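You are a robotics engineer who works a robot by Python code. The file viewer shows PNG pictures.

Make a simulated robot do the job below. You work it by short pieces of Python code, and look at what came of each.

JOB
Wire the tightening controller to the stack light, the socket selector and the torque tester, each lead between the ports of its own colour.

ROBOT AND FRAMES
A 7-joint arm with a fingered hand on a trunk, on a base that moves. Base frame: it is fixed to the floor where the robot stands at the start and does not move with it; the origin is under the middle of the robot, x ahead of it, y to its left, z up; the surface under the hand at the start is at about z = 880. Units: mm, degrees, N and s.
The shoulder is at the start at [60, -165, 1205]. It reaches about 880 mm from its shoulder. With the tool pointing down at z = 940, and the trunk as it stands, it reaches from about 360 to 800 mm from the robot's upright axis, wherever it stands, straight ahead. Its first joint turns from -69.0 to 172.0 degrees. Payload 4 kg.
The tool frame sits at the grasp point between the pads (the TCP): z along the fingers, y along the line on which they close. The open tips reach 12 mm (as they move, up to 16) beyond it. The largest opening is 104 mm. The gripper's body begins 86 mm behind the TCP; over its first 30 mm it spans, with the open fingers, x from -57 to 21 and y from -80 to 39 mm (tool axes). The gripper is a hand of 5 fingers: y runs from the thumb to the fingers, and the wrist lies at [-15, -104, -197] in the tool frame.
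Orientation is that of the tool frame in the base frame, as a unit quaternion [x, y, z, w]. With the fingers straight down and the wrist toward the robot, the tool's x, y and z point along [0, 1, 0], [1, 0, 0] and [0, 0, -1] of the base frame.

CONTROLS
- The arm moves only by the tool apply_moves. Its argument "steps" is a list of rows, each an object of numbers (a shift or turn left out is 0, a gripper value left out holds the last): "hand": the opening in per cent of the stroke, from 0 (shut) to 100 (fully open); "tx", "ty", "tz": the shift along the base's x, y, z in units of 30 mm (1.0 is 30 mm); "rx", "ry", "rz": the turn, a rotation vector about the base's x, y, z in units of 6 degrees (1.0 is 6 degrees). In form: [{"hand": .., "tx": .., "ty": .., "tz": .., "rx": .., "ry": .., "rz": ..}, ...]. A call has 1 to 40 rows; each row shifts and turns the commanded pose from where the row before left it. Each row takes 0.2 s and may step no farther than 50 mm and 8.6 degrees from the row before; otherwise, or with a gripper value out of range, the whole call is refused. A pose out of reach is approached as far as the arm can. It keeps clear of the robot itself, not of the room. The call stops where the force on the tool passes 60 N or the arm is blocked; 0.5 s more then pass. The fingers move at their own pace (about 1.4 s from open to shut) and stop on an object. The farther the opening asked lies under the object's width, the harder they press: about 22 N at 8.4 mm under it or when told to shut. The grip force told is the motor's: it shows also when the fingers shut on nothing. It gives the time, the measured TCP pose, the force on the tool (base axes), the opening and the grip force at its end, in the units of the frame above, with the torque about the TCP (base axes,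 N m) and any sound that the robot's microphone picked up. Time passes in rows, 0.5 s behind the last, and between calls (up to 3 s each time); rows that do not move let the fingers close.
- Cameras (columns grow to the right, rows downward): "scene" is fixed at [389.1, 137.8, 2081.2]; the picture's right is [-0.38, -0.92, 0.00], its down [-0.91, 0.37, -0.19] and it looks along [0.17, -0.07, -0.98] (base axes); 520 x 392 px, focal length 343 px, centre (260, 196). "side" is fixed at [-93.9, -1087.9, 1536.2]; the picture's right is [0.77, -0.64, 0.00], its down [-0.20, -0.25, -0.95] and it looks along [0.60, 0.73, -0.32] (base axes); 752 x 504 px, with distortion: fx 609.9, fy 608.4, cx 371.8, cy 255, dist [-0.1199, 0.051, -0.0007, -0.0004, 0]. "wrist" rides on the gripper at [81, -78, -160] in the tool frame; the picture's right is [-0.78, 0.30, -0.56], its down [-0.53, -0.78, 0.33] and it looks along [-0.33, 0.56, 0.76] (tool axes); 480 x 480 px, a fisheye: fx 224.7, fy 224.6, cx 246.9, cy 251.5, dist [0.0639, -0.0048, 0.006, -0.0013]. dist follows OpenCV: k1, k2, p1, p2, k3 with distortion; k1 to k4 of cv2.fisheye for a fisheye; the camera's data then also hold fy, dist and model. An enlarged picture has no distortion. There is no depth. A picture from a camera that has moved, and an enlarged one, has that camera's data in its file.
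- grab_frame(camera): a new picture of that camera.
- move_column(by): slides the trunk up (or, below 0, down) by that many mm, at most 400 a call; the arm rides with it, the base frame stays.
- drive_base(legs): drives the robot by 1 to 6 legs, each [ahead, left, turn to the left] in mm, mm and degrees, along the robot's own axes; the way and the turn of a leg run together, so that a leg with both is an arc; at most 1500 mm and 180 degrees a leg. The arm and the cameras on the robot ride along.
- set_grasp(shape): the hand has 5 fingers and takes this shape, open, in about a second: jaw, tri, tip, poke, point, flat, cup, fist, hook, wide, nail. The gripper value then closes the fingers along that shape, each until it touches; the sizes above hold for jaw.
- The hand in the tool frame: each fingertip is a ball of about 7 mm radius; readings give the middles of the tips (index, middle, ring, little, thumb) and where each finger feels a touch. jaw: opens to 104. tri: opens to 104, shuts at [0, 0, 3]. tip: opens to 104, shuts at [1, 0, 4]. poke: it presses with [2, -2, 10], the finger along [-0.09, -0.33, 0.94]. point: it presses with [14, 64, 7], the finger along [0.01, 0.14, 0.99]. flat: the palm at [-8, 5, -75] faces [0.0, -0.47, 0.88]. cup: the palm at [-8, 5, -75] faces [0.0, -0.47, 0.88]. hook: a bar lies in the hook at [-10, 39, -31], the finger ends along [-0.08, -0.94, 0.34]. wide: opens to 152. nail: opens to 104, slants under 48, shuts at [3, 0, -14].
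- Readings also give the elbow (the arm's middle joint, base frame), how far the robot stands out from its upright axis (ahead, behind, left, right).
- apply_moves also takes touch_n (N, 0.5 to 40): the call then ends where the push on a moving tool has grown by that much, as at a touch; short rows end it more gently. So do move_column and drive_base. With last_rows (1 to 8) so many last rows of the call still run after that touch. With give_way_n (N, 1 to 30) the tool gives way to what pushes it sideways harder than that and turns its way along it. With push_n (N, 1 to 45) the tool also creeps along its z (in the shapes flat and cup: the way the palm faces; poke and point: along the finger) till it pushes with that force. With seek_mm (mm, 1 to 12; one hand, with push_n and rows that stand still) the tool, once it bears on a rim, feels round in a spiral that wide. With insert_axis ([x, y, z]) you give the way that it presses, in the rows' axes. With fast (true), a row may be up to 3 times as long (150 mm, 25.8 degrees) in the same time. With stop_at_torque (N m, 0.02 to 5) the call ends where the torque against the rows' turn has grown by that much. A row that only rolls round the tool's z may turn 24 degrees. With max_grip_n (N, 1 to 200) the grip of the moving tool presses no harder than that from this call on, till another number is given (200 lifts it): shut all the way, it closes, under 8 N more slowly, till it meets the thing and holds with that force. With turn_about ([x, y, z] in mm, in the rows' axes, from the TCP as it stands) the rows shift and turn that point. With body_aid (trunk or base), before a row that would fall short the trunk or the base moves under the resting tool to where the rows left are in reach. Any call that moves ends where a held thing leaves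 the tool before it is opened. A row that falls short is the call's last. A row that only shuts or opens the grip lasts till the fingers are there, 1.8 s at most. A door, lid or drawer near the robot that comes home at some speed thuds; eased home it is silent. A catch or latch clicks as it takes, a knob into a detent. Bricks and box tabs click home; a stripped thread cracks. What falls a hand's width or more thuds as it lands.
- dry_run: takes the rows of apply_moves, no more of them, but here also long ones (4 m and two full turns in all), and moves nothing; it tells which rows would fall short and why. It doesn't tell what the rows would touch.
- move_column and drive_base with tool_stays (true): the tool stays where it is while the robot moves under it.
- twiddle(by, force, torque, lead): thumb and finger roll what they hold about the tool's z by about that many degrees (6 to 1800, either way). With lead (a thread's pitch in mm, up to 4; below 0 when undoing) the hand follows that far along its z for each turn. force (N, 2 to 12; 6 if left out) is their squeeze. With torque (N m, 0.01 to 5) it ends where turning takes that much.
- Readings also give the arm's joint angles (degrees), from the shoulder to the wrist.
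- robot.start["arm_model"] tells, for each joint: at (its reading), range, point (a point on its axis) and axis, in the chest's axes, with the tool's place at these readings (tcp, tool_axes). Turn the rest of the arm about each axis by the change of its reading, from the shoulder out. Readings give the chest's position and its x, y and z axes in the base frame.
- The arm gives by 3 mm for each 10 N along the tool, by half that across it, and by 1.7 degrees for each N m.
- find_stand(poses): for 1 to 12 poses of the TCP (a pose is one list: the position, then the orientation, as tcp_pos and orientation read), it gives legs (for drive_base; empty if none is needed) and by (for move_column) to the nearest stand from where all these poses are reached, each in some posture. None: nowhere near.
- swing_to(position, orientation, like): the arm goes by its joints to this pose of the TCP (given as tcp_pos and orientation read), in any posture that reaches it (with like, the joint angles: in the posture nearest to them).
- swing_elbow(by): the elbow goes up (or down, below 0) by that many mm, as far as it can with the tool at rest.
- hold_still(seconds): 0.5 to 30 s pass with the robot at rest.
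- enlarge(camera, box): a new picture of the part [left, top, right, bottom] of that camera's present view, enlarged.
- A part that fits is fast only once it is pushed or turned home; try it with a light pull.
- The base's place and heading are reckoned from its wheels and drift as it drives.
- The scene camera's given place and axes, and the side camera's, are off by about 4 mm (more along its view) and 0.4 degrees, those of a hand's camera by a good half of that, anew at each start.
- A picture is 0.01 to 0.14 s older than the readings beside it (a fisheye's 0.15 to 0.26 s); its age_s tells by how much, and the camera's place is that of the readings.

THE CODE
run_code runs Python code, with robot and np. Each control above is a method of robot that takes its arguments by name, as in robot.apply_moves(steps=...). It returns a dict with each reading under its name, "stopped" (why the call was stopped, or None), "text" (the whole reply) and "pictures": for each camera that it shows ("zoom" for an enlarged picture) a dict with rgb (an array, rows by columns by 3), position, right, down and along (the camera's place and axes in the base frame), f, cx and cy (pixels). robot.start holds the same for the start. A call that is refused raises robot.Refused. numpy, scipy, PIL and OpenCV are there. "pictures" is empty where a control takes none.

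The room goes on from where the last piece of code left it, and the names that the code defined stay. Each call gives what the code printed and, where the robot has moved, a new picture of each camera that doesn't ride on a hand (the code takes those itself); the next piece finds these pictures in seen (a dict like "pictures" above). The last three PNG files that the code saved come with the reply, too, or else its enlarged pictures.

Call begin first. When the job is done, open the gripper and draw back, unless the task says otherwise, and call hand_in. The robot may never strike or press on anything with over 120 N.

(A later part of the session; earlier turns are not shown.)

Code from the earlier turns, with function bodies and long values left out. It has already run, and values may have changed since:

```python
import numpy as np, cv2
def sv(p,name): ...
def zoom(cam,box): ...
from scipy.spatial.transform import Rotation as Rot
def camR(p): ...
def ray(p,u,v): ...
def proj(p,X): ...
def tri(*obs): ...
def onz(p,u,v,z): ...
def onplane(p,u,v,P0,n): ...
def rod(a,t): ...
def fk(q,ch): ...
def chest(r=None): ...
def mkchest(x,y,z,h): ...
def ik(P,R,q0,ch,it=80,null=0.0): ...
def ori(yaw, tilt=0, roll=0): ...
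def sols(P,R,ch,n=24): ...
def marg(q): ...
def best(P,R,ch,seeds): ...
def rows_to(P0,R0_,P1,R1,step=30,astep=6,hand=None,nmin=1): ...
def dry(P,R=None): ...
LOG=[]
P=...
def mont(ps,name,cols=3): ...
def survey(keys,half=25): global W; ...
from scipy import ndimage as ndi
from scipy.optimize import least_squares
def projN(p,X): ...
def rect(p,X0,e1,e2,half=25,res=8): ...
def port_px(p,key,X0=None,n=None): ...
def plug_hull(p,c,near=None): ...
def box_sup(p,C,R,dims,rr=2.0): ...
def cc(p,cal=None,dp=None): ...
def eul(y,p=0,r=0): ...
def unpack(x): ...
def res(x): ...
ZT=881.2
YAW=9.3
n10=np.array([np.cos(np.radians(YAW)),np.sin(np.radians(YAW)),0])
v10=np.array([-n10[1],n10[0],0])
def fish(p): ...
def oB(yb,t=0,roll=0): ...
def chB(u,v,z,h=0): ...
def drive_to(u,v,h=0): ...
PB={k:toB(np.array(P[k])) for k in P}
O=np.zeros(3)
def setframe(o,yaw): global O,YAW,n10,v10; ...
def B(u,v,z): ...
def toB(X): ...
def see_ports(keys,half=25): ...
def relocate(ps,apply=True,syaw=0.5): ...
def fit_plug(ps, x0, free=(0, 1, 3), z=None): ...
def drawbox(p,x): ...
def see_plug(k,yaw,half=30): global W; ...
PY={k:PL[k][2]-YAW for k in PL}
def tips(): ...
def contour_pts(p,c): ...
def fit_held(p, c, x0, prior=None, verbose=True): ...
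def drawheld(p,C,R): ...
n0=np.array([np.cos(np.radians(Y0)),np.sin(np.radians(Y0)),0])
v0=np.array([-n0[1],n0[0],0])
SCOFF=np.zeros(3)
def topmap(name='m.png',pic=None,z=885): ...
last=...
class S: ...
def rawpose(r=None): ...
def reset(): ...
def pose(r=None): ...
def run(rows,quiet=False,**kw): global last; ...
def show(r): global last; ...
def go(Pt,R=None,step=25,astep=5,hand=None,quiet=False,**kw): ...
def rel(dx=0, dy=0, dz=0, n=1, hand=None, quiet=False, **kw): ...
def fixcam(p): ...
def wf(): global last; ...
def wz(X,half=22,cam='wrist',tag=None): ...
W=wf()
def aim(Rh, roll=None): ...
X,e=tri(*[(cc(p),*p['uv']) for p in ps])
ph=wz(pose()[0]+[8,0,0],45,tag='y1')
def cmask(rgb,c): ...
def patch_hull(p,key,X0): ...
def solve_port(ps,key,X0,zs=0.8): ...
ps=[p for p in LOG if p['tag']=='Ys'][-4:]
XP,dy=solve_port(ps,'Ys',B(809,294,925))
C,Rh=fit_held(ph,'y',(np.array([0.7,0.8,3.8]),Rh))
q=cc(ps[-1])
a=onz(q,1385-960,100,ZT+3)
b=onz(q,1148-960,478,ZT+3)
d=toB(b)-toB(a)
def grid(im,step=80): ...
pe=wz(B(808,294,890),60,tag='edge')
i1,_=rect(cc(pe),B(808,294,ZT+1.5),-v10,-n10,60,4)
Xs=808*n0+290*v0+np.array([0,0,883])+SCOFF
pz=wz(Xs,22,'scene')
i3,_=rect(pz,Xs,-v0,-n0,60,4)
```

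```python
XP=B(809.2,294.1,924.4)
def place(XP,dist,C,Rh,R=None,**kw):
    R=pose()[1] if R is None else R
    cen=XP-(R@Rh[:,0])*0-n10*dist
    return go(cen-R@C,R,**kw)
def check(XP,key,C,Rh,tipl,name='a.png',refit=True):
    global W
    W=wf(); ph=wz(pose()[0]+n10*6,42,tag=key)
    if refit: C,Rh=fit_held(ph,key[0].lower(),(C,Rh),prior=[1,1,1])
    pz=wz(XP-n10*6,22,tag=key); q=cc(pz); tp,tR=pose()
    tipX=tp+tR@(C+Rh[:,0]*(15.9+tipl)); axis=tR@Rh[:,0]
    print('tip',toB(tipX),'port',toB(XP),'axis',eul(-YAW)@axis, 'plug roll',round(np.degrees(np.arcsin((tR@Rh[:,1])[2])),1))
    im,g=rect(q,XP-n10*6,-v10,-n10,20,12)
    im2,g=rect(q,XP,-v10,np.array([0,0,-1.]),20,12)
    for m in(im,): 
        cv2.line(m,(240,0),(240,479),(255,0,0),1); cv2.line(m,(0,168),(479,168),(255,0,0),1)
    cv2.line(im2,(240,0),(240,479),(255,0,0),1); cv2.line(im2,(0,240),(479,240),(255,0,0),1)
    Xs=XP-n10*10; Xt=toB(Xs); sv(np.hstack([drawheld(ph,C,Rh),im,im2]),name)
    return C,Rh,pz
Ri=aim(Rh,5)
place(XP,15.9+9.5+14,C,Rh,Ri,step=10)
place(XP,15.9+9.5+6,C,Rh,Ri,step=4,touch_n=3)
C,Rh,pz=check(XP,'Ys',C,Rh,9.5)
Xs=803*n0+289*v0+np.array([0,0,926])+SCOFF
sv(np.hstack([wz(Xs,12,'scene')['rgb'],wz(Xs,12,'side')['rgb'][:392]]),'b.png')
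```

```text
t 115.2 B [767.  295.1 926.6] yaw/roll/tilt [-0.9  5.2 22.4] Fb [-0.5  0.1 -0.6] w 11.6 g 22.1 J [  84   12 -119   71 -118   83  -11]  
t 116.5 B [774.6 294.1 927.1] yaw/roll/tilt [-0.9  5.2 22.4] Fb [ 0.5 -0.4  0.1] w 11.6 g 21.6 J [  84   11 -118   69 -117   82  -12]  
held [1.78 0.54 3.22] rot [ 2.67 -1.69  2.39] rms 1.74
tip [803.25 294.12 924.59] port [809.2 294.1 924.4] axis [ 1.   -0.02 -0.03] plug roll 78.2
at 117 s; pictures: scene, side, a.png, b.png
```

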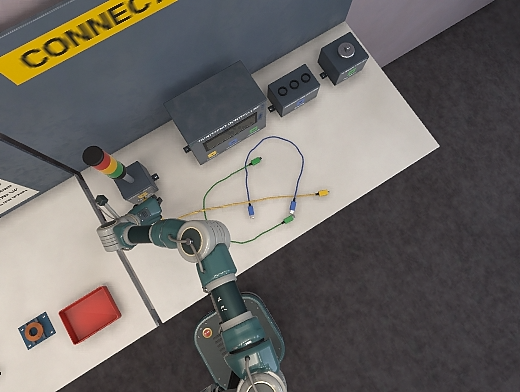

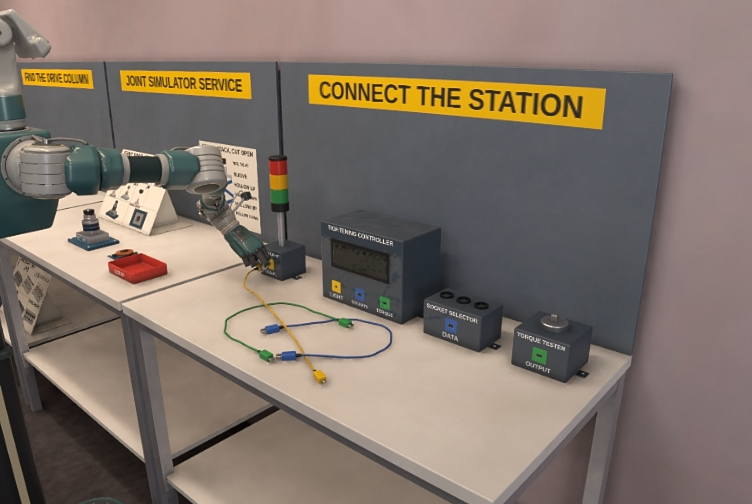

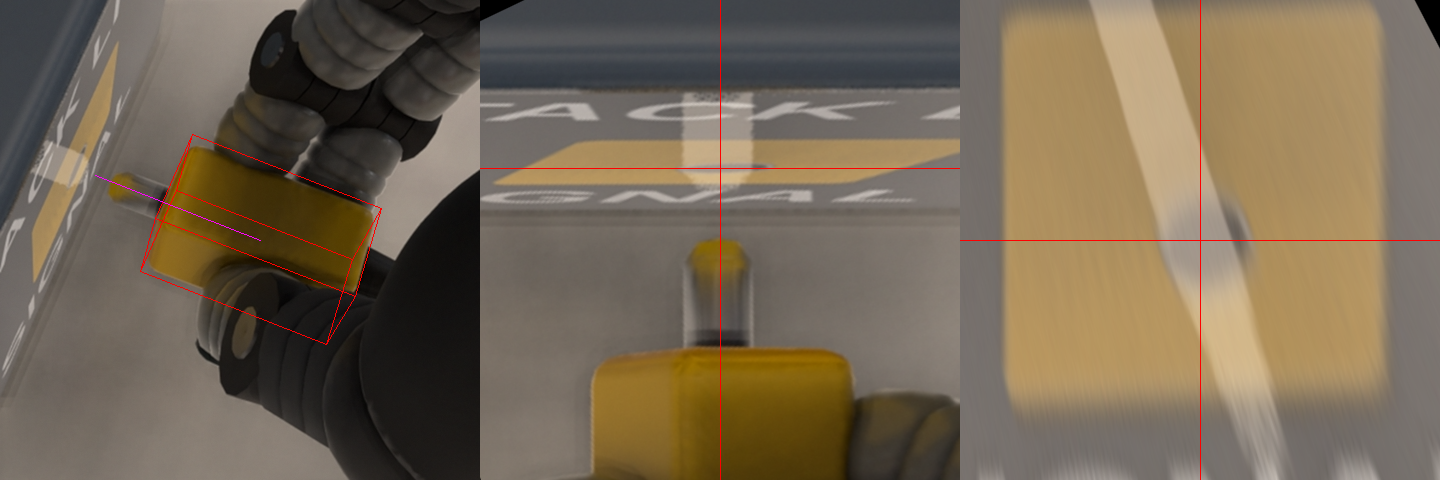

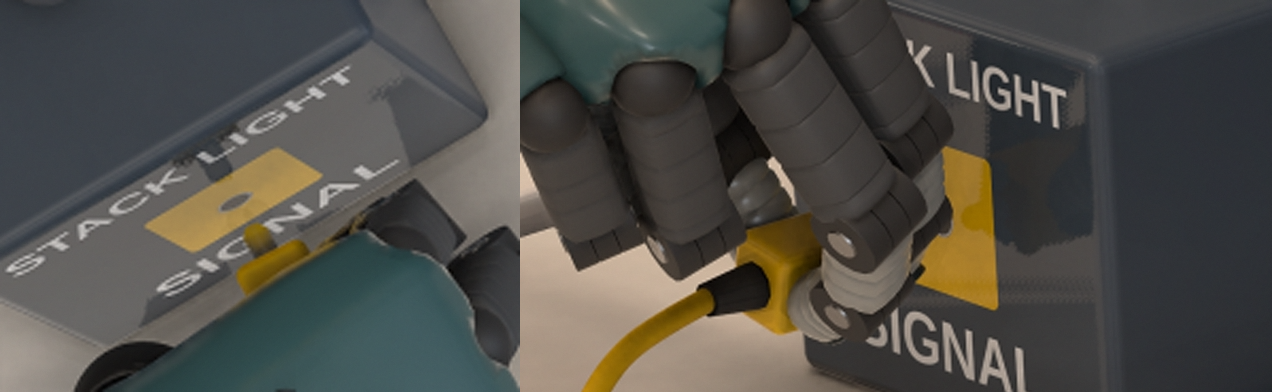

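```python
def Wd(u,v,z): return u*n0+v*v0+np.array([0,0,z])   # start (world) frame
PW={k:v.copy() for k,v in PB.items()}
def scene_check(key,name='b.png'):
    Xs=Wd(*PW[key])+SCOFF
    pz=wz(Xs-8*n0,10,'scene'); im,g=rect(pz,Xs-6*n0,-v0,-n0,20,12)
    d=Xs-pz['position']; print('scene slope dv/dz',(d@v0)/d[2],'du/dz',(d@n0)/d[2])
    d=XP-cc(W)['position']; print('wrist slope dv/dz',(d@v10)/d[2],'du/dz',(d@n10)/d[2])
    return grid(im,24)
im=scene_check('Ys'); sv(cv2.resize(im,None,fx=2,fy=2),'b.png')
```

```text
scene slope dv/dz -0.1901065850867551 du/dz -0.3428777555848123
wrist slope dv/dz 0.3224333297005826 du/dz -0.10901076593131306
at 117 s; pictures: b.png
```

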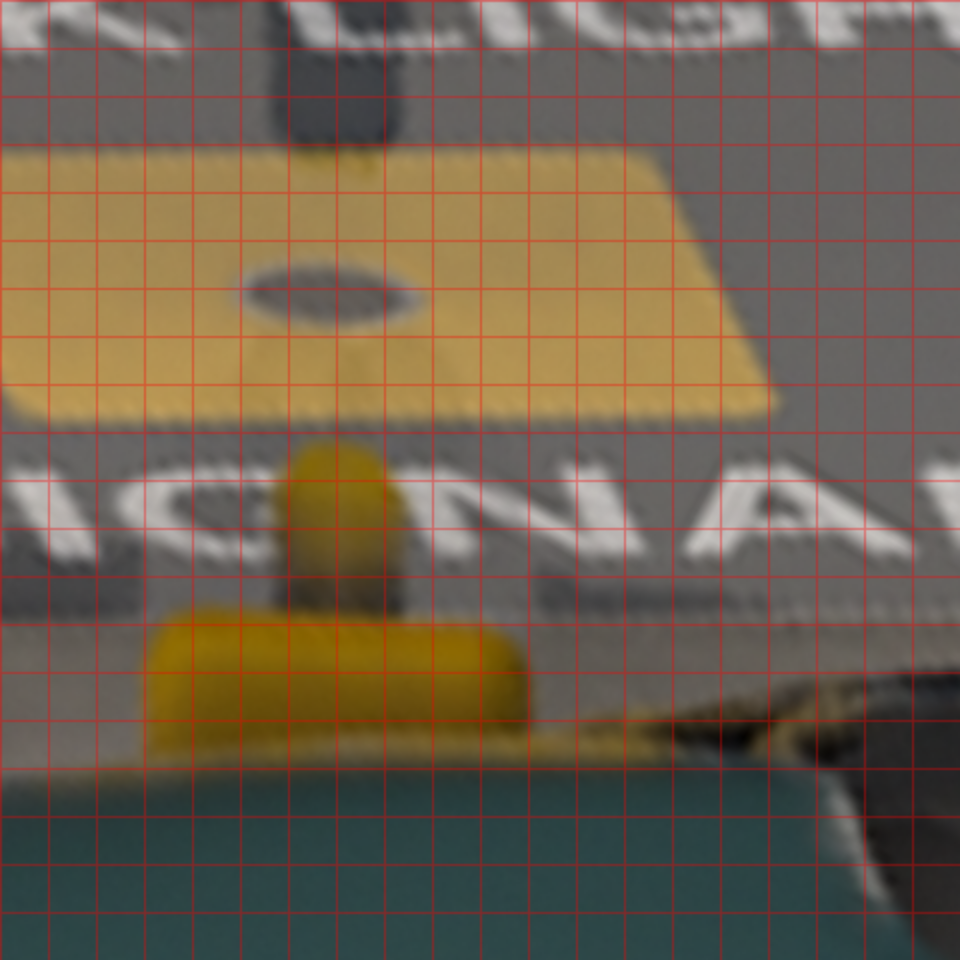

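```python
rel(0,0,1.7)
p0_=toB(pose()[0]); print(p0_)
r=rel(12,0,0,n=12,touch_n=4); print(toB(pose()[0])-p0_); tips()
XP=XP+[0,0,1]
C2,Rh2,pz=check(XP,'Ys',C,Rh,9.5)
```

```text
t 117.8 B [774.  295.4 928.6] yaw/roll/tilt [-0.8  5.2 22.4] Fb [ 0.3 -0.   0. ] w 11.7 g 22.3 J [  84   11 -118   69 -117   82  -12]  
[774.89 294.81 929.27]
t 121.2 B [784.  295.  930.3] yaw/roll/tilt [-0.9  5.2 22.4] Fb [-0.5 -0.  -1.1] w 11.7 g 21.9 J [  84   10 -118   66 -117   82  -14] STOP stopped in row 12: the force on the tool changed by as much as was asked; the commanded po 
[9.12 0.17 1.02]
[[9.1, 13.7, 3.9], [-10.0, 11.3, 3.0], [-25.6, -5.1, -65.8], [-37.6, -4.8, -70.1], [-1.2, -11.1, 1.4]] [[8.9, 9.0, 2.9], [-9.8, 9.0, 4.0], None, None, [-0.4, -7.4, 2.3]]
held [  9.66  -3.28 -10.31] rot [15.68 15.62  3.66] rms 3.65
tip [813.74 296.37 949.84] port [809.2 294.1 925.4] axis [ 0.97 -0.03  0.24] plug roll 59.2
at 122 s; pictures: scene, side, a.png
```

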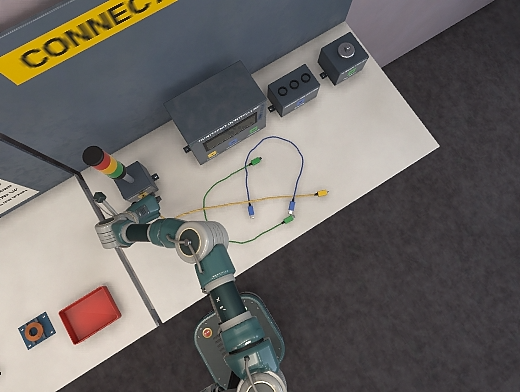

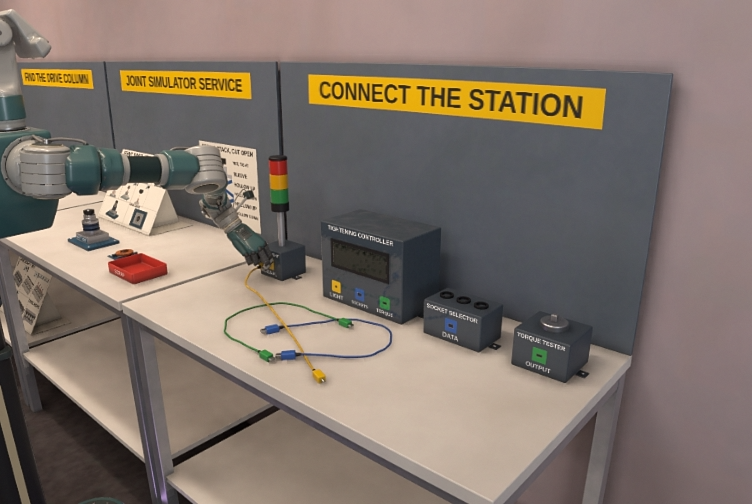

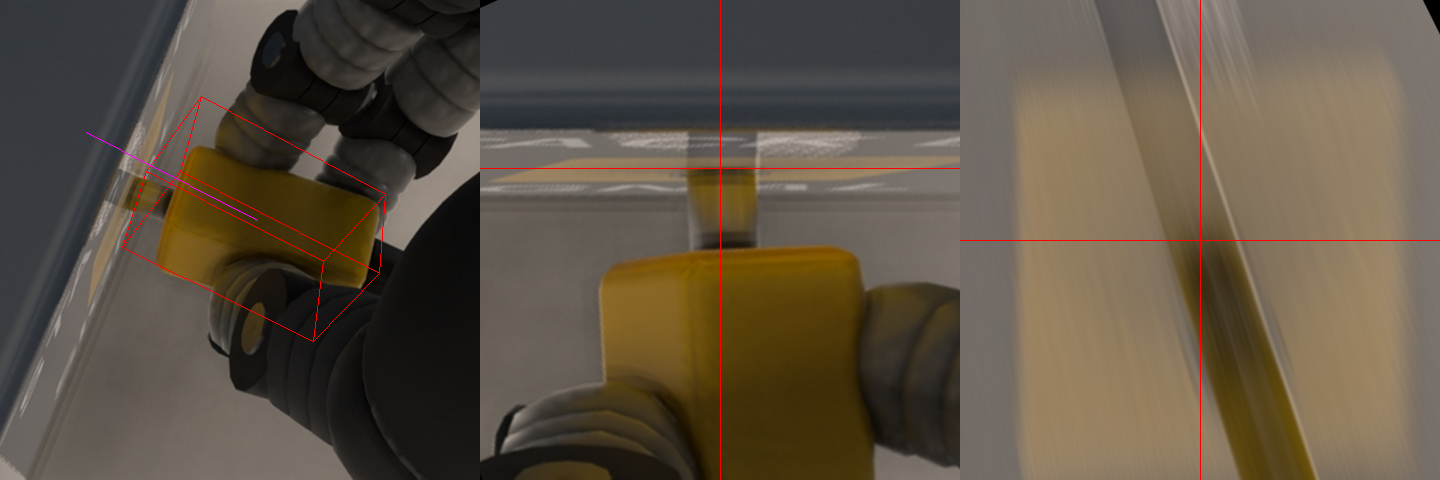

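```python
def push(n,d=1.0,fmax=20):
    for i in range(n):
        r=run([{'tx':float(n10[0]*d/30),'ty':float(n10[1]*d/30)},{},{}],quiet=True)
        F=eul(-YAW)@np.array(r.get('mean force',r['contact_force']))
        extra=[l for l in r['text'].split('\n') if 'sound' in l or 'click' in l or 'heard' in l]
        print(i,toB(rawpose()[0]).round(1),'F',F.round(1),'T',r['ft_torque'],'w',r['width'],[None if t is None else t for t in (r.get('touch') or [])],extra)
        if r['stopped'] or -F[0]>fmax: break
push(6,1.0,14)
C2,Rh2,pz=check(XP,'Ys',C,Rh,9.5,refit=False)
```

```text
0 [784.1 295.1 929.9] F [-2.  -1.1 -0.2] T [-0.02, -0.01, 0.0] w 11.7 [[8.6, 8.9, 2.6], [-10.1, 9.9, 4.2], None, None, [-1.4, -7.0, 3.4]] []
1 [784.5 295.  930.1] F [-4.  -0.9  0.1] T [-0.01, 0.04, -0.01] w 11.5 [[8.4, 8.9, 2.5], [-10.3, 9.2, 3.5], None, None, [-1.1, -7.7, 3.5]] []
2 [784.6 296.1 930.1] F [-5.4 -1.8  0.1] T [-0.02, -0.02, -0.06] w 11.5 [[8.4, 9.4, 3.2], [-10.3, 9.6, 4.9], None, None, [-1.2, -6.5, 3.3]] []
3 [784.9 294.4 929.2] F [-6.2 -1.3 -0.6] T [-0.02, 0.01, -0.01] w 11.6 [[7.4, 9.3, 2.2], [-9.9, 8.7, 3.6], None, None, [-1.0, -7.0, 3.3]] []
4 [785.5 294.9 928.3] F [-7.2 -1.8  0.8] T [0.0, 0.02, -0.01] w 11.6 [[8.2, 8.9, 2.9], [-10.2, 9.0, 4.5], None, None, [-2.0, -6.8, 3.8]] []
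5 [785.7 294.9 928.3] F [-7.7 -1.9  0.5] T [-0.03, -0.02, -0.05] w 11.6 [[8.4, 8.8, 2.9], [-10.6, 8.4, 4.1], None, None, [-2.6, -6.6, 3.1]] []
tip [815.65 294.26 926.18] port [809.2 294.1 925.4] axis [ 1.   -0.02 -0.03] plug roll 78.2
at 126 s; pictures: scene, side, a.png
```

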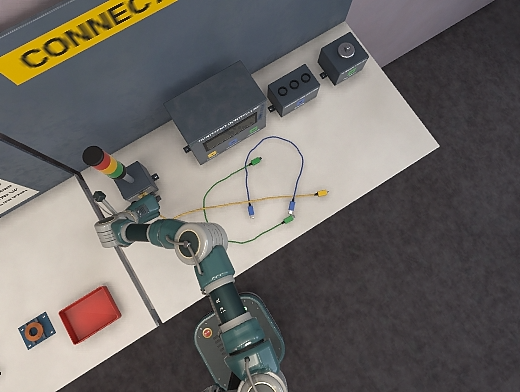

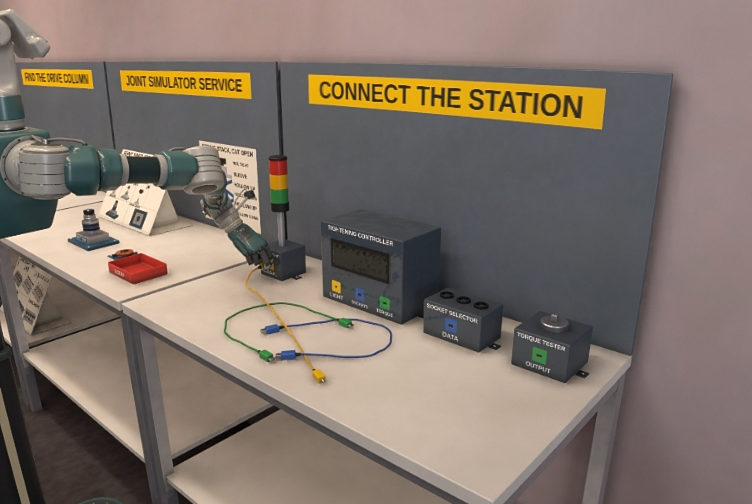

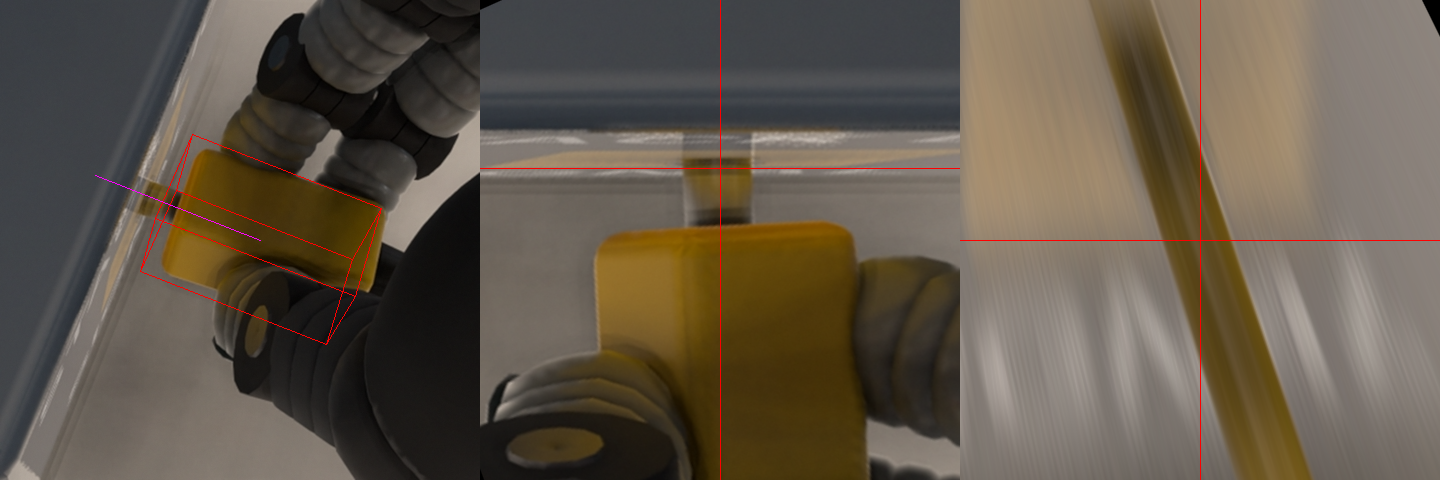

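```python
push(8,1.0,18)
C2,Rh2,pz=check(XP,'Ys',C,Rh,9.5,refit=False)
```

```text
0 [786.6 294.1 928.6] F [-9.4 -2.   0.7] T [0.0, 0.03, -0.03] w 11.4 [[6.7, 9.0, 3.3], [-9.8, 9.3, 3.6], None, None, [-1.7, -7.5, 3.5]] []
1 [786.9 295.1 929.8] F [-11.6  -1.8   0.5] T [0.0, 0.05, -0.02] w 11.4 [[6.9, 9.2, 3.0], [-10.6, 8.8, 3.8], None, None, [-2.2, -7.2, 2.1]] []
2 [787.4 295.3 929.8] F [-12.7  -2.7   1.1] T [-0.01, 0.01, -0.01] w 11.4 [[7.1, 9.5, 3.2], [-9.7, 8.7, 4.7], None, None, [-2.4, -6.4, 2.9]] []
3 [792.8 294.8 928.8] F [-9.7 -2.5  1.1] T [-0.02, -0.02, -0.03] w 11.4 [[7.7, 8.5, 2.7], [-10.3, 8.8, 3.9], None, None, [-1.6, -7.2, 2.3]] ['heard: snap']
4 [791.4 294.5 929.1] F [-10.7  -2.1   0.6] T [-0.02, 0.03, -0.03] w 11.2 [[7.6, 8.8, 2.6], [-9.9, 9.5, 3.9], None, None, [-2.2, -7.1, 3.0]] []
5 [791.5 294.5 929. ] F [-11.8  -1.9   0.6] T [-0.07, 0.03, -0.09] w 11.3 [[7.1, 9.3, 3.2], [-10.5, 8.4, 3.6], None, None, [-2.3, -6.9, 2.2]] []
6 [792.8 295.8 929.4] F [-14.9  -2.    0.9] T [0.01, 0.01, -0.11] w 11.3 [[8.1, 8.7, 3.3], [-9.9, 9.0, 4.4], None, None, [-1.9, -7.0, 3.2]] []
7 [792.8 295.8 929.4] F [-15.   -3.    1.1] T [-0.01, -0.01, -0.08] w 11.3 [[6.6, 8.6, 2.4], [-9.5, 9.6, 4.5], None, None, [-1.0, -6.7, 3.0]] []
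tip [822.19 294.3  926.11] port [809.2 294.1 925.4] axis [ 1.   -0.02 -0.03] plug roll 78.2
at 133 s; pictures: scene, side, a.png
```

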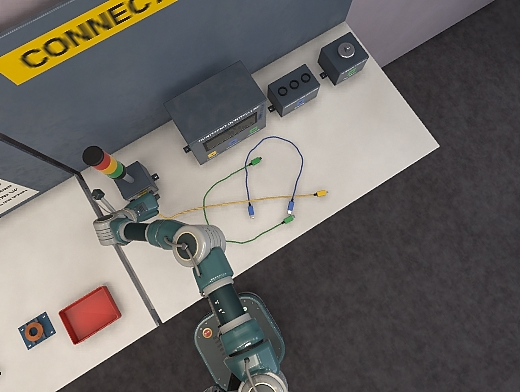

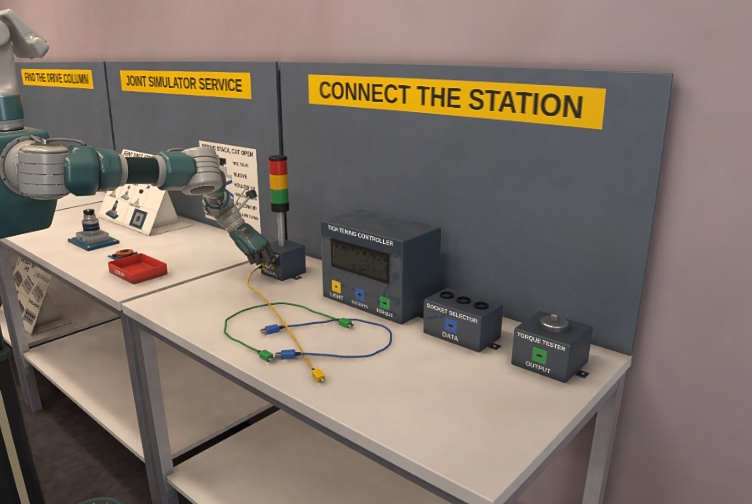

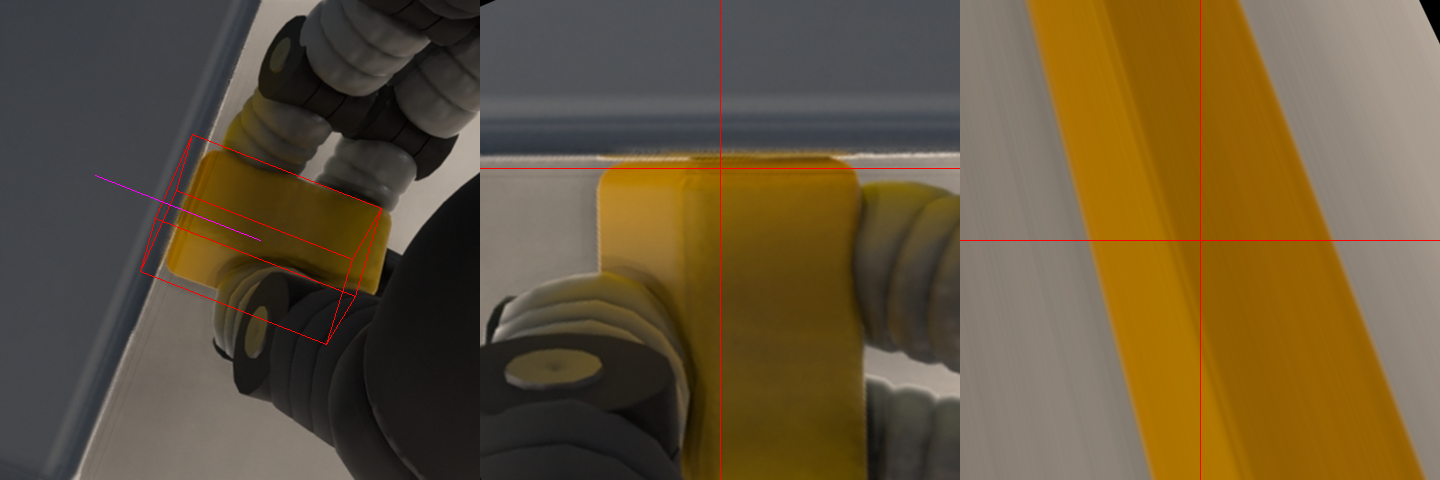

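```python
def unload(target=2.0,nmax=14):
    for i in range(nmax):
        F=eul(-YAW)@np.array(last.get('mean force',last['contact_force']))
        if F[0]>target: break
        d=-2.0 if F[0]<-5 else -1.0
        r=run([{'tx':float(n10[0]*d/30),'ty':float(n10[1]*d/30)},{},{}],quiet=True)
        F=eul(-YAW)@np.array(r.get('mean force',r['contact_force'])); print(toB(rawpose()[0]).round(1),F.round(1),r.get('heard'))
unload(2.0)
W=wf(); pa=wz(pose()[0]+n10*6,42,tag='pull')
push(1,1.5)
rel(hand=22,quiet=True); rel(hand=36); reset()
rel(-8,0,45,n=4)
rel(-40,0,25,n=3)
W=wf(); pb=wz(XP-n10*16,35,tag='Ys in')
sv(np.hstack([pa['rgb'],pb['rgb'],wz(Wd(795,288,926),18,'side')['rgb'][:480]]),'a.png')
```

```text
[792.7 295.8 929.4] [-12.7  -2.2   1.1] None
[790.8 295.2 929.6] [-8.3 -2.3  0.5] None
[790.3 295.2 929.6] [-5.3 -1.8  0. ] None
[791.2 294.9 928.8] [-2.6 -1.6 -0.8] None
!! off the command by [ 2.27  0.88 -2.3 ] [ 0.24 -0.18 -0.14] ['stands out: [688.0, 240.0, 240.0, 285.0]', 'chest position: [59.3, 390.3, 1313.5]', 'chest axes: [[0.9876, 0.1572, -0.0039], [-0.1572, 0.9876, 0.0018], [0.0041, -0.0011, 1.0]]']
[791.4 295.5 928. ] [ 1.  -1.9 -0.7] None
[789.8 294.2 928.4] [ 2.1 -2.4 -2.4] None
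0 [790.1 294.7 929.6] F [ 0.2 -2.8 -1.6] T [0.02, -0.01, -0.08] w 10.6 [[8.5, 9.7, 2.4], [-8.5, 7.6, 3.3], None, None, [0.2, -7.4, 2.5]] []
t 140.6 B [791.  296.4 929.3] yaw/roll/tilt [-1.   5.1 22.4] Fb [-0.7  0.1 -0.1] w 38.0 g 0.1 J [  84    9 -118   64 -117   81  -15]  
t 141.8 B [781.3 296.9 974.7] yaw/roll/tilt [-0.9  5.2 22.5] Fb [ 0.2 -0.   0.6] w 38.1 g 0.1 J [  89   12 -116   71 -115   86  -14]  
t 142.9 B [742.3 295.  998.5] yaw/roll/tilt [-0.9  5.2 22.5] Fb [ 0.1  0.8 -0.2] w 38.1 g 0.1 J [  92   16 -116   84 -114   90   -8]
at 143 s; pictures: scene, side, a.png
```

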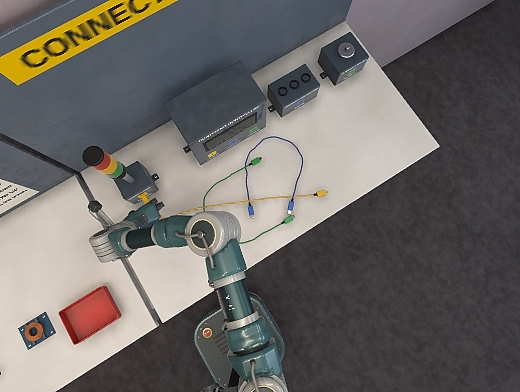

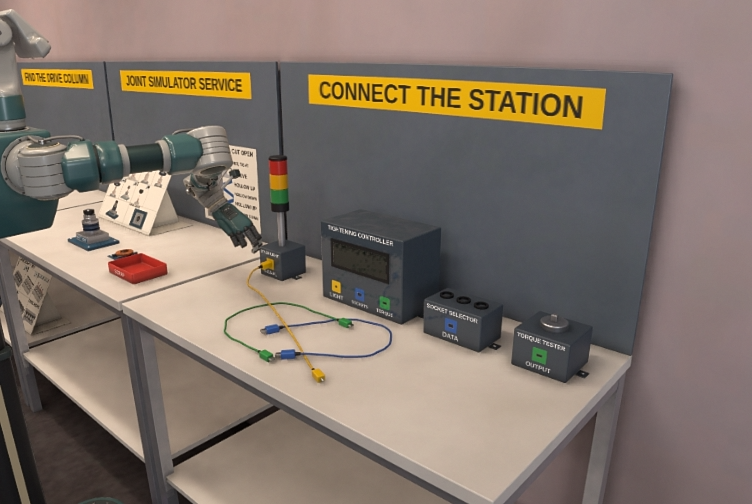

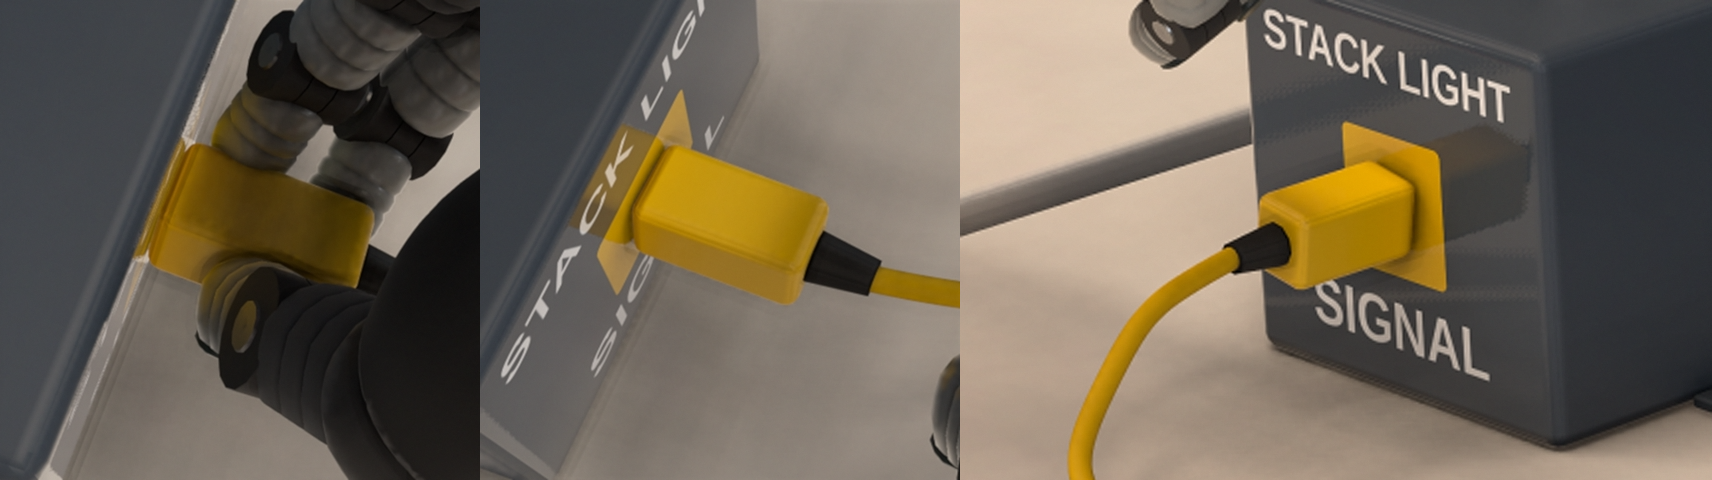

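```python
plug_hull(pb,'y')
r=go(B(640,250,1040),oB(-10,15))
r=drive_to(120,170); reset()
r=go(B(640,20,1030),oB(10,15))
ps=see_ports(['Yc','Bc','Gc'],30)
r=go(B(620,-250,1030),oB(20,15)); ps+=see_ports(['Gc','Bs','Gt'],30)
relocate(ps)
r=go(B(620,-330,1100),oB(0,15))
topmap()
```

```text
t 144.9 B [ 641.3  250.1 1039.8] yaw/roll/tilt [-9.9 -0.2 14.9] Fb [-0.1 -0.1 -0.4] w 38.1 g 0.1 J [  99   24 -116  102 -101  103    2]  
[[-0.5410724866118186, -206.56084823770468, 0]]
t 147.2 B [ 642.2   44.5 1039.7] yaw/roll/tilt [-9.7 -0.2 14.9] Fb [-0.3 -0.8 -0.8] w 37.8 g 0.0 J [  99   24 -116  102 -102  103    2]  
[92.0, 186.7, 9.1] [93.4, 183.7, 1312.5] [533.0, 240.0, 240.0, 360.0]
t 148.6 B [ 638.6   19.8 1029.5] yaw/roll/tilt [10.  -0.1 14.9] Fb [-0.6  0.2  0.7] w 37.8 g 0.0 J [ 102   32 -121  113 -115   95  -12]  
t 152.3 B [ 620.3 -250.8 1031. ] yaw/roll/tilt [20.   0.3 15.1] Fb [-0.1 -0.6 -0.3] w 37.8 g 0.1 J [ 106   80 -125  114 -136   74  -58]  
shift [ 5.58  3.25 -0.26 -0.04] res [0.41 0.25 0.47 0.47 0.69]
t 154.3 B [ 618.7 -327.4 1099.3] yaw/roll/tilt [ 0.2  0.2 14.9] Fb [ 0.4 -0.2  0.8] w 37.8 g 0.0 J [ 112   80 -118  105 -127   87  -58]
at 154 s; pictures: scene, side, m.png
```

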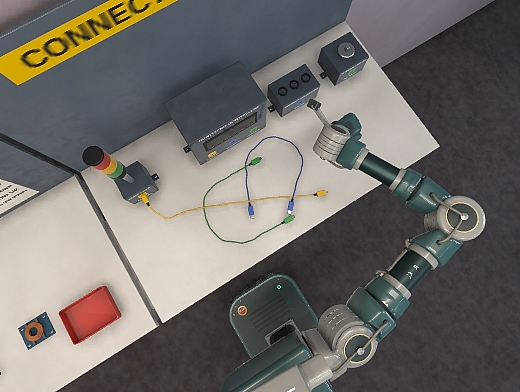

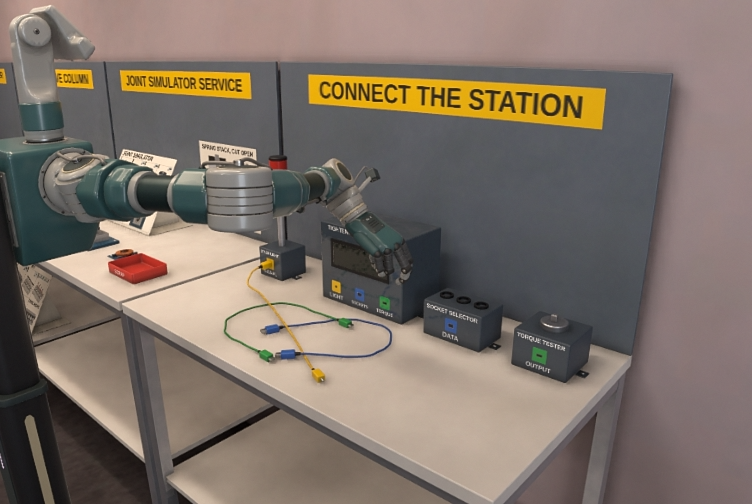

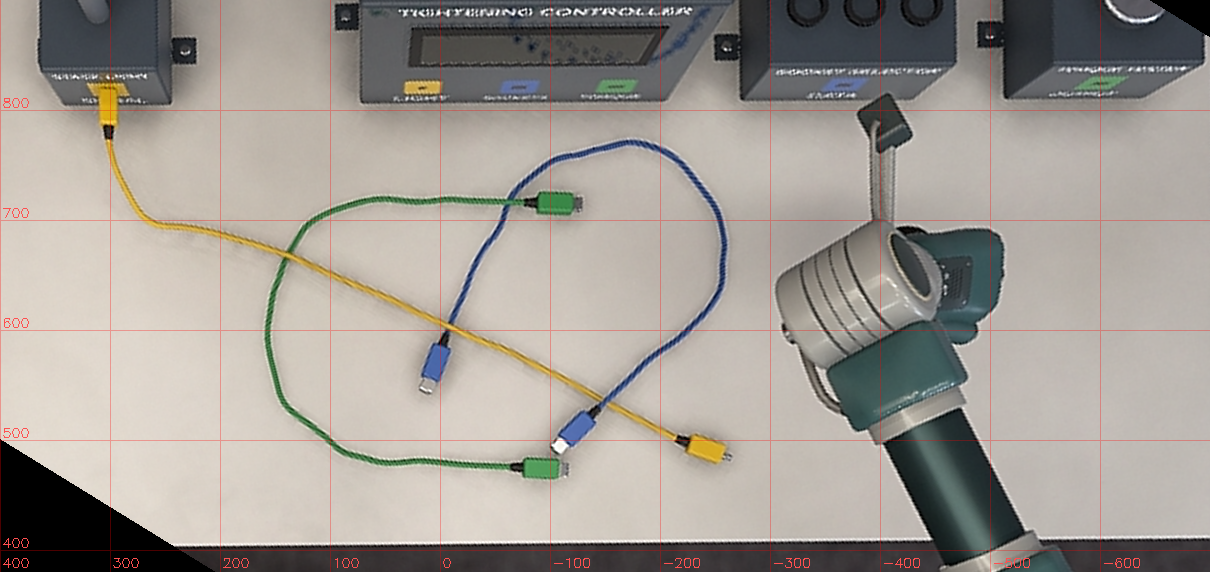

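```python
def path(wps,step=25,astep=6):
    P0,R0_=pose(); rows=[]
    for X,R in wps:
        rows+=rows_to(P0,R0_,X,R,step,astep); P0,R0_=np.array(X),R
    return rows
def dryp(wps):
    r=robot.dry_run(steps=path(wps,200,30)); print(r['text'].split('\nfingertips')[0])
def gop(wps,step=25,astep=6,**kw):
    for X,R in wps:
        r=go(X,R,step,astep,**kw)
        if r['stopped']: break
    return r
wps=[(B(520,-200,1030),oB(-40,20)),(B(490,-170,1000),oB(-100,20)),(B(490,-150,990),oB(-160,22)),(B(500,-130,970),oB(-225,23))]
dryp(wps+[(B(511,-124,893),oB(-225,23))])
r=gop(wps)
PB['b2']=np.array([511,-124,889.2]); P['b2']=B(*PB['b2'])
p,x=see_plug('b2',135,35); sv(np.hstack([W['rgb'],drawbox(p,x)]),'a.png')
```

```text
every row is in reach
t 156.3 B [ 518.6 -198.3 1029.7] yaw/roll/tilt [-40.1  -0.   20.3] Fb [0.2 0.1 0.1] w 37.8 g 0.0 J [  96   65 -117  120 -112  110   13]  
t 158.6 B [ 490.8 -170.2 1000.7] yaw/roll/tilt [-100.    -0.2   20. ] Fb [0.2 0.5 0.7] w 37.8 g 0.1 J [  89   59 -112   98  -76  106   56]  
t 161.3 B [ 489.6 -149.6  990.1] yaw/roll/tilt [-159.9   -0.2   22. ] Fb [-0.6  0.5  0. ] w 37.8 g 0.1 J [  83   67 -106   88  -54   89   91]  
t 163.8 B [ 500.8 -129.9  970.5] yaw/roll/tilt [135.   -0.   22.9] Fb [-0.5  0.1  0.7] w 37.8 g 0.1 J [  75   86 -105  102  -48   45  130]  
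b2 bench [ 509.15 -121.19  889.25] yaw 138.0 rms 4.35
at 164 s; pictures: scene, side, a.png
```

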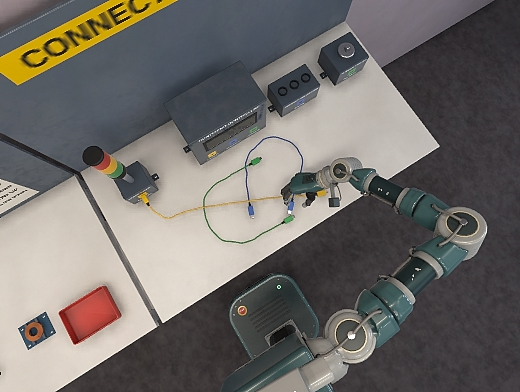

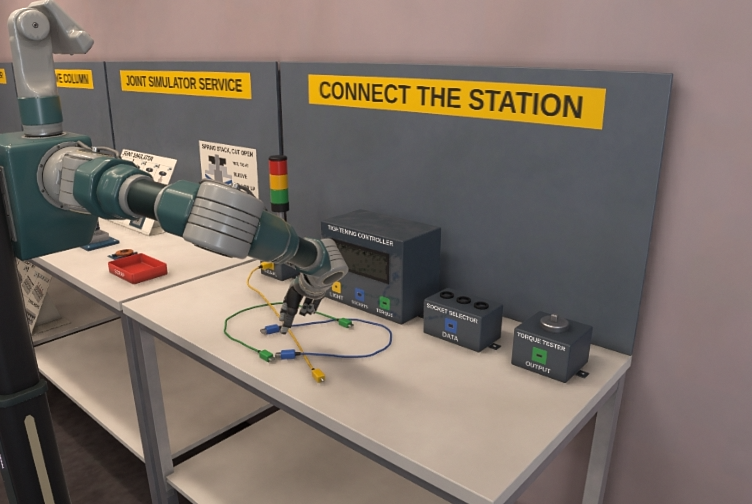

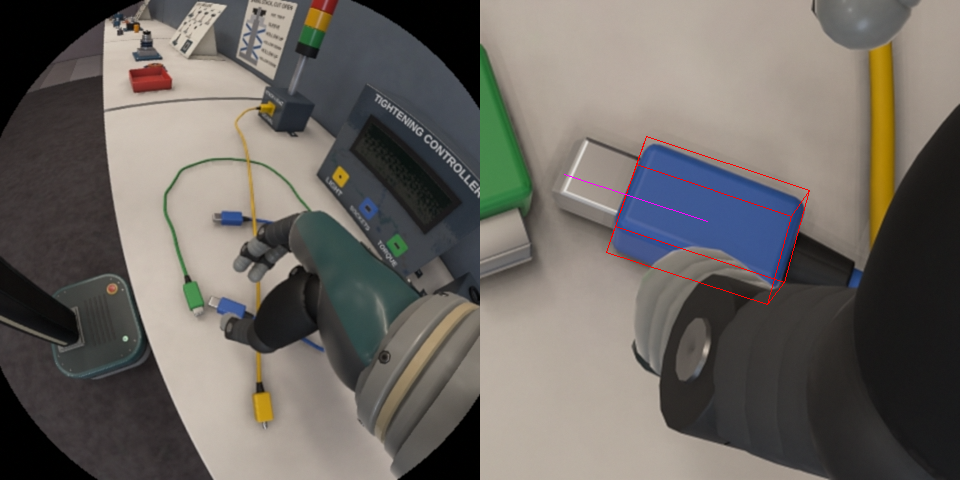

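```python
def hover_fit(k,yaw,t=22,free=(0,1,3),x0=None):
    global W
    R=oB(yaw,t); a=eul(YAW+yaw)
    go(P[k]+a@[-18,8,0]+[0,0,42],R,hand=36)
    W=wf(); p=wz(P[k],36,tag=k); plug_hull(p,k[0])
    x0=[*P[k][:2],B(0,0,ZT+8.05)[2],yaw+YAW,0,0] if x0 is None else x0
    x,e=fit_plug([p],x0,free=free); print(k,'flat',toB(x[:3]),x[3:]-[YAW,0,0],round(e,2))
    x2,e2=fit_plug([p],x,free=range(6)); print(k,'free',toB(x2[:3]),x2[3:]-[YAW,0,0],round(e2,2))
    P[k]=x[:3].copy(); PB[k]=toB(x[:3]); PY[k]=x[3]-YAW
    return p,x
def descend(x,t=22,back=2.5,roll=0):
    global W
    R=oB(x[3]-YAW,t,roll); ax=eul(x[3])[:,0]
    G=x[:3]-back*ax-R@[0,0,3.5]; G[2]=B(0,0,ZT)[2]+8.5*np.sin(np.radians(t))+4*np.cos(np.radians(t))+7.3
    go(G+[0,0,22],R,hand=34,step=15)
    go(G+[0,0,5],R,step=6,touch_n=3)
    r=go(G+[0,0,-3],R,step=1,touch_n=2); print('G',toB(G)); tips()
    return G
p,x=hover_fit('b2',138); i1=drawbox(p,x)
G=descend(x)
W=wf(); p=wz(x[:3],45,tag='b2'); sv(np.hstack([i1,drawbox(p,x),wz(x[:3],15,'side')['rgb'][:480]]),'a.png')
```

```text
t 165.1 B [ 517.2 -140.   932.1] yaw/roll/tilt [138.2   0.1  22.2] Fb [-0.2 -0.1  0. ] w 37.8 g 0.0 J [  71   80 -103   95  -45   46  122]  
b2 flat [ 510.22 -120.68  889.25] [134.54   0.     0.  ] 1.09
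b2 free [ 510.21 -120.68  889.28] [133.5   -3.76  -0.69] 0.29
t 166.4 B [ 512.8 -124.1  918.4] yaw/roll/tilt [134.5  -0.1  21.7] Fb [ 0.6 -0.1 -1.3] w 36.1 g 0.0 J [  69   80 -104   98  -46   39  126]  
t 167.4 B [ 513.2 -124.6  899.1] yaw/roll/tilt [134.6   0.   22.1] Fb [-0.2 -0.4  0. ] w 36.4 g 0.0 J [  66   78 -104   96  -44   38  122]  
t 169.6 B [ 514.  -125.1  895.5] yaw/roll/tilt [134.6  -0.1  22. ] Fb [ 0.9 -0.9  1.6] w 35.4 g 0.1 J [  66   78 -104   95  -43   38  121] STOP stopped in row 8: the force on the tool changed by as much as was asked; the commanded pos 
G [ 512.89 -123.4   895.39]
[[9.3, 23.7, 4.3], [-8.3, 23.7, 4.7], [-25.0, -7.0, -55.5], [-36.1, -9.5, -62.0], [-0.2, -24.8, 3.0]] [None, [-11.4, 22.8, 12.4], None, None, None]
at 170 s; pictures: scene, side, a.png
```

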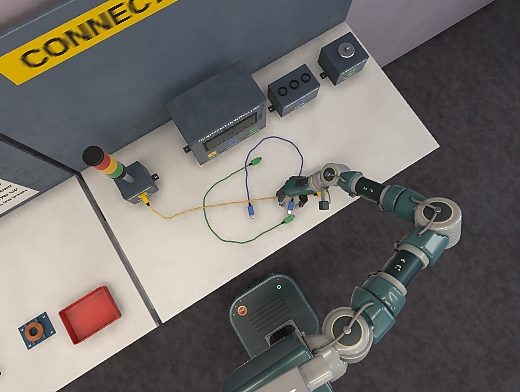

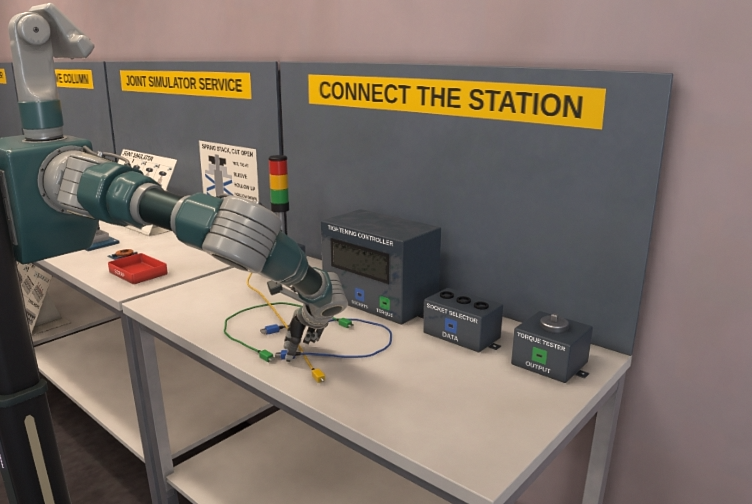

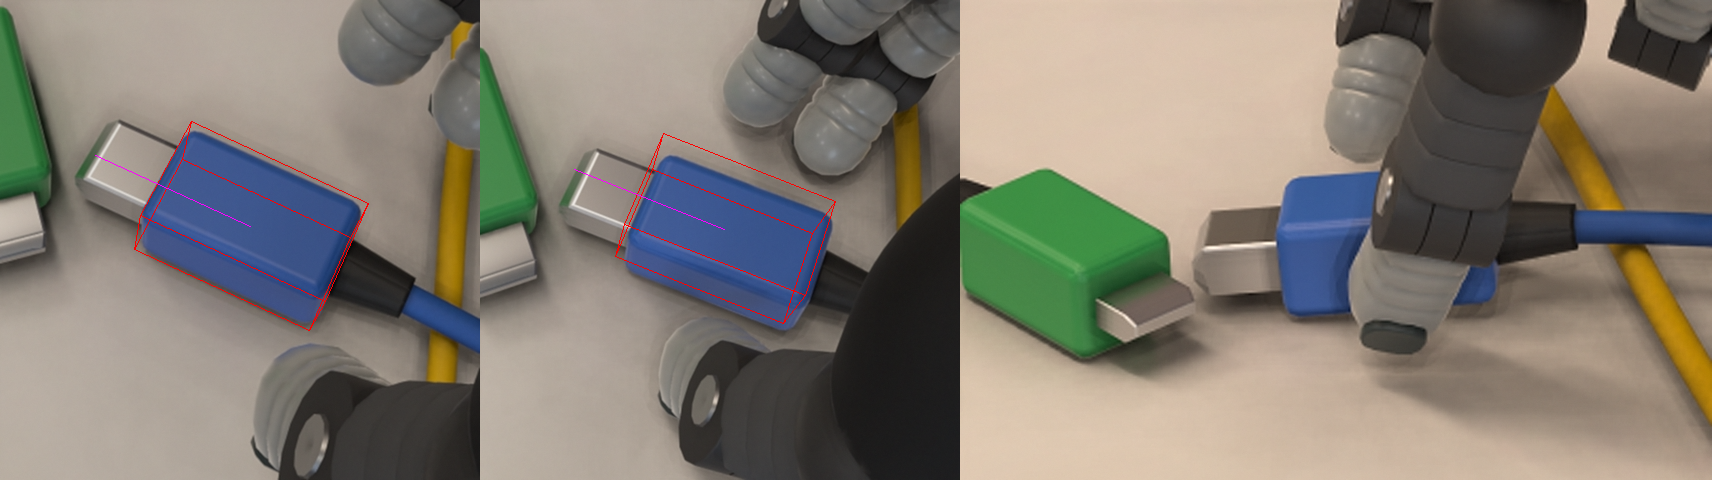

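```python
def grab(k,x,lift=35):
    global W
    W=wf(); p=wz(x[:3],45,tag=k); plug_hull(p,k[0]); x,e=fit_plug([p],x,free=(0,1,3,4))
    tp,tR=pose(); C0=tR.T@(x[:3]-tp); Rh0=tR.T@eul(*x[3:]); print('before',C0,round(e,2))
    rel(dz=0.4,quiet=True); rel(hand=22,quiet=True); r=rel(hand=0); tips()
    W=wf(); p1=wz(pose()[0],45,tag=k); C,Rh=fit_held(p1,k[0],(C0*[1,0,1],Rh0)); i1=drawheld(p1,C,Rh)
    r=rel(dz=lift,n=5); tips()
    W=wf(); p2=wz(pose()[0],45,tag=k); C,Rh=fit_held(p2,k[0],(C,Rh))
    sv(np.hstack([i1,drawheld(p2,C,Rh),wz(pose()[0],15,'side')['rgb'][:480]]),'a.png')
    inhand(Rh)
    return C,Rh
def inhand(Rh):
    e=Rot.from_matrix(Rh.T@np.diag([1,-1,-1.])).as_euler('ZXY',degrees=True); print('hand yaw/roll/tilt for a level plug',(e*[1,1,-1]).round(1))
C,Rh=grab('b2',x)
```

```text
before [ 1.1  -1.46  7.14] 0.51
t 173.2 B [ 514.3 -124.1  895.8] yaw/roll/tilt [134.6   0.   22.1] Fb [ 0.2 -0.3 -0.5] w 17.2 g 22.3 J [  66   78 -104   95  -43   38  122]  
[[8.0, 13.9, 2.2], [-8.4, 14.6, 3.5], [-24.9, -4.9, -63.4], [-37.2, -6.1, -69.8], [0.8, -13.2, 1.9]] [[8.1, 10.5, 3.0], [-9.0, 10.3, 3.3], None, None, [0.1, -7.9, 2.3]]
held [1.56 2.07 7.06] rot [ 0.71  2.83 -1.79] rms 1.43
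t 175.1 B [ 514.  -124.4  930.5] yaw/roll/tilt [134.6   0.   22.1] Fb [-0.  -0.8 -0.9] w 16.6 g 21.9 J [  70   81 -103   99  -47   41  128]  
[[8.0, 13.9, 2.2], [-8.4, 14.6, 3.5], [-25.3, -4.0, -64.4], [-37.2, -6.1, -69.8], [0.5, -12.7, 2.5]] [[8.8, 10.2, 3.4], [-8.8, 9.1, 2.0], None, None, [0.6, -7.3, 2.5]]
held [1.57 2.14 7.06] rot [-0.53  0.67 -0.51] rms 1.4
hand yaw/roll/tilt for a level plug [-1.4  0.7 21.6]
at 176 s; pictures: scene, side, a.png
```

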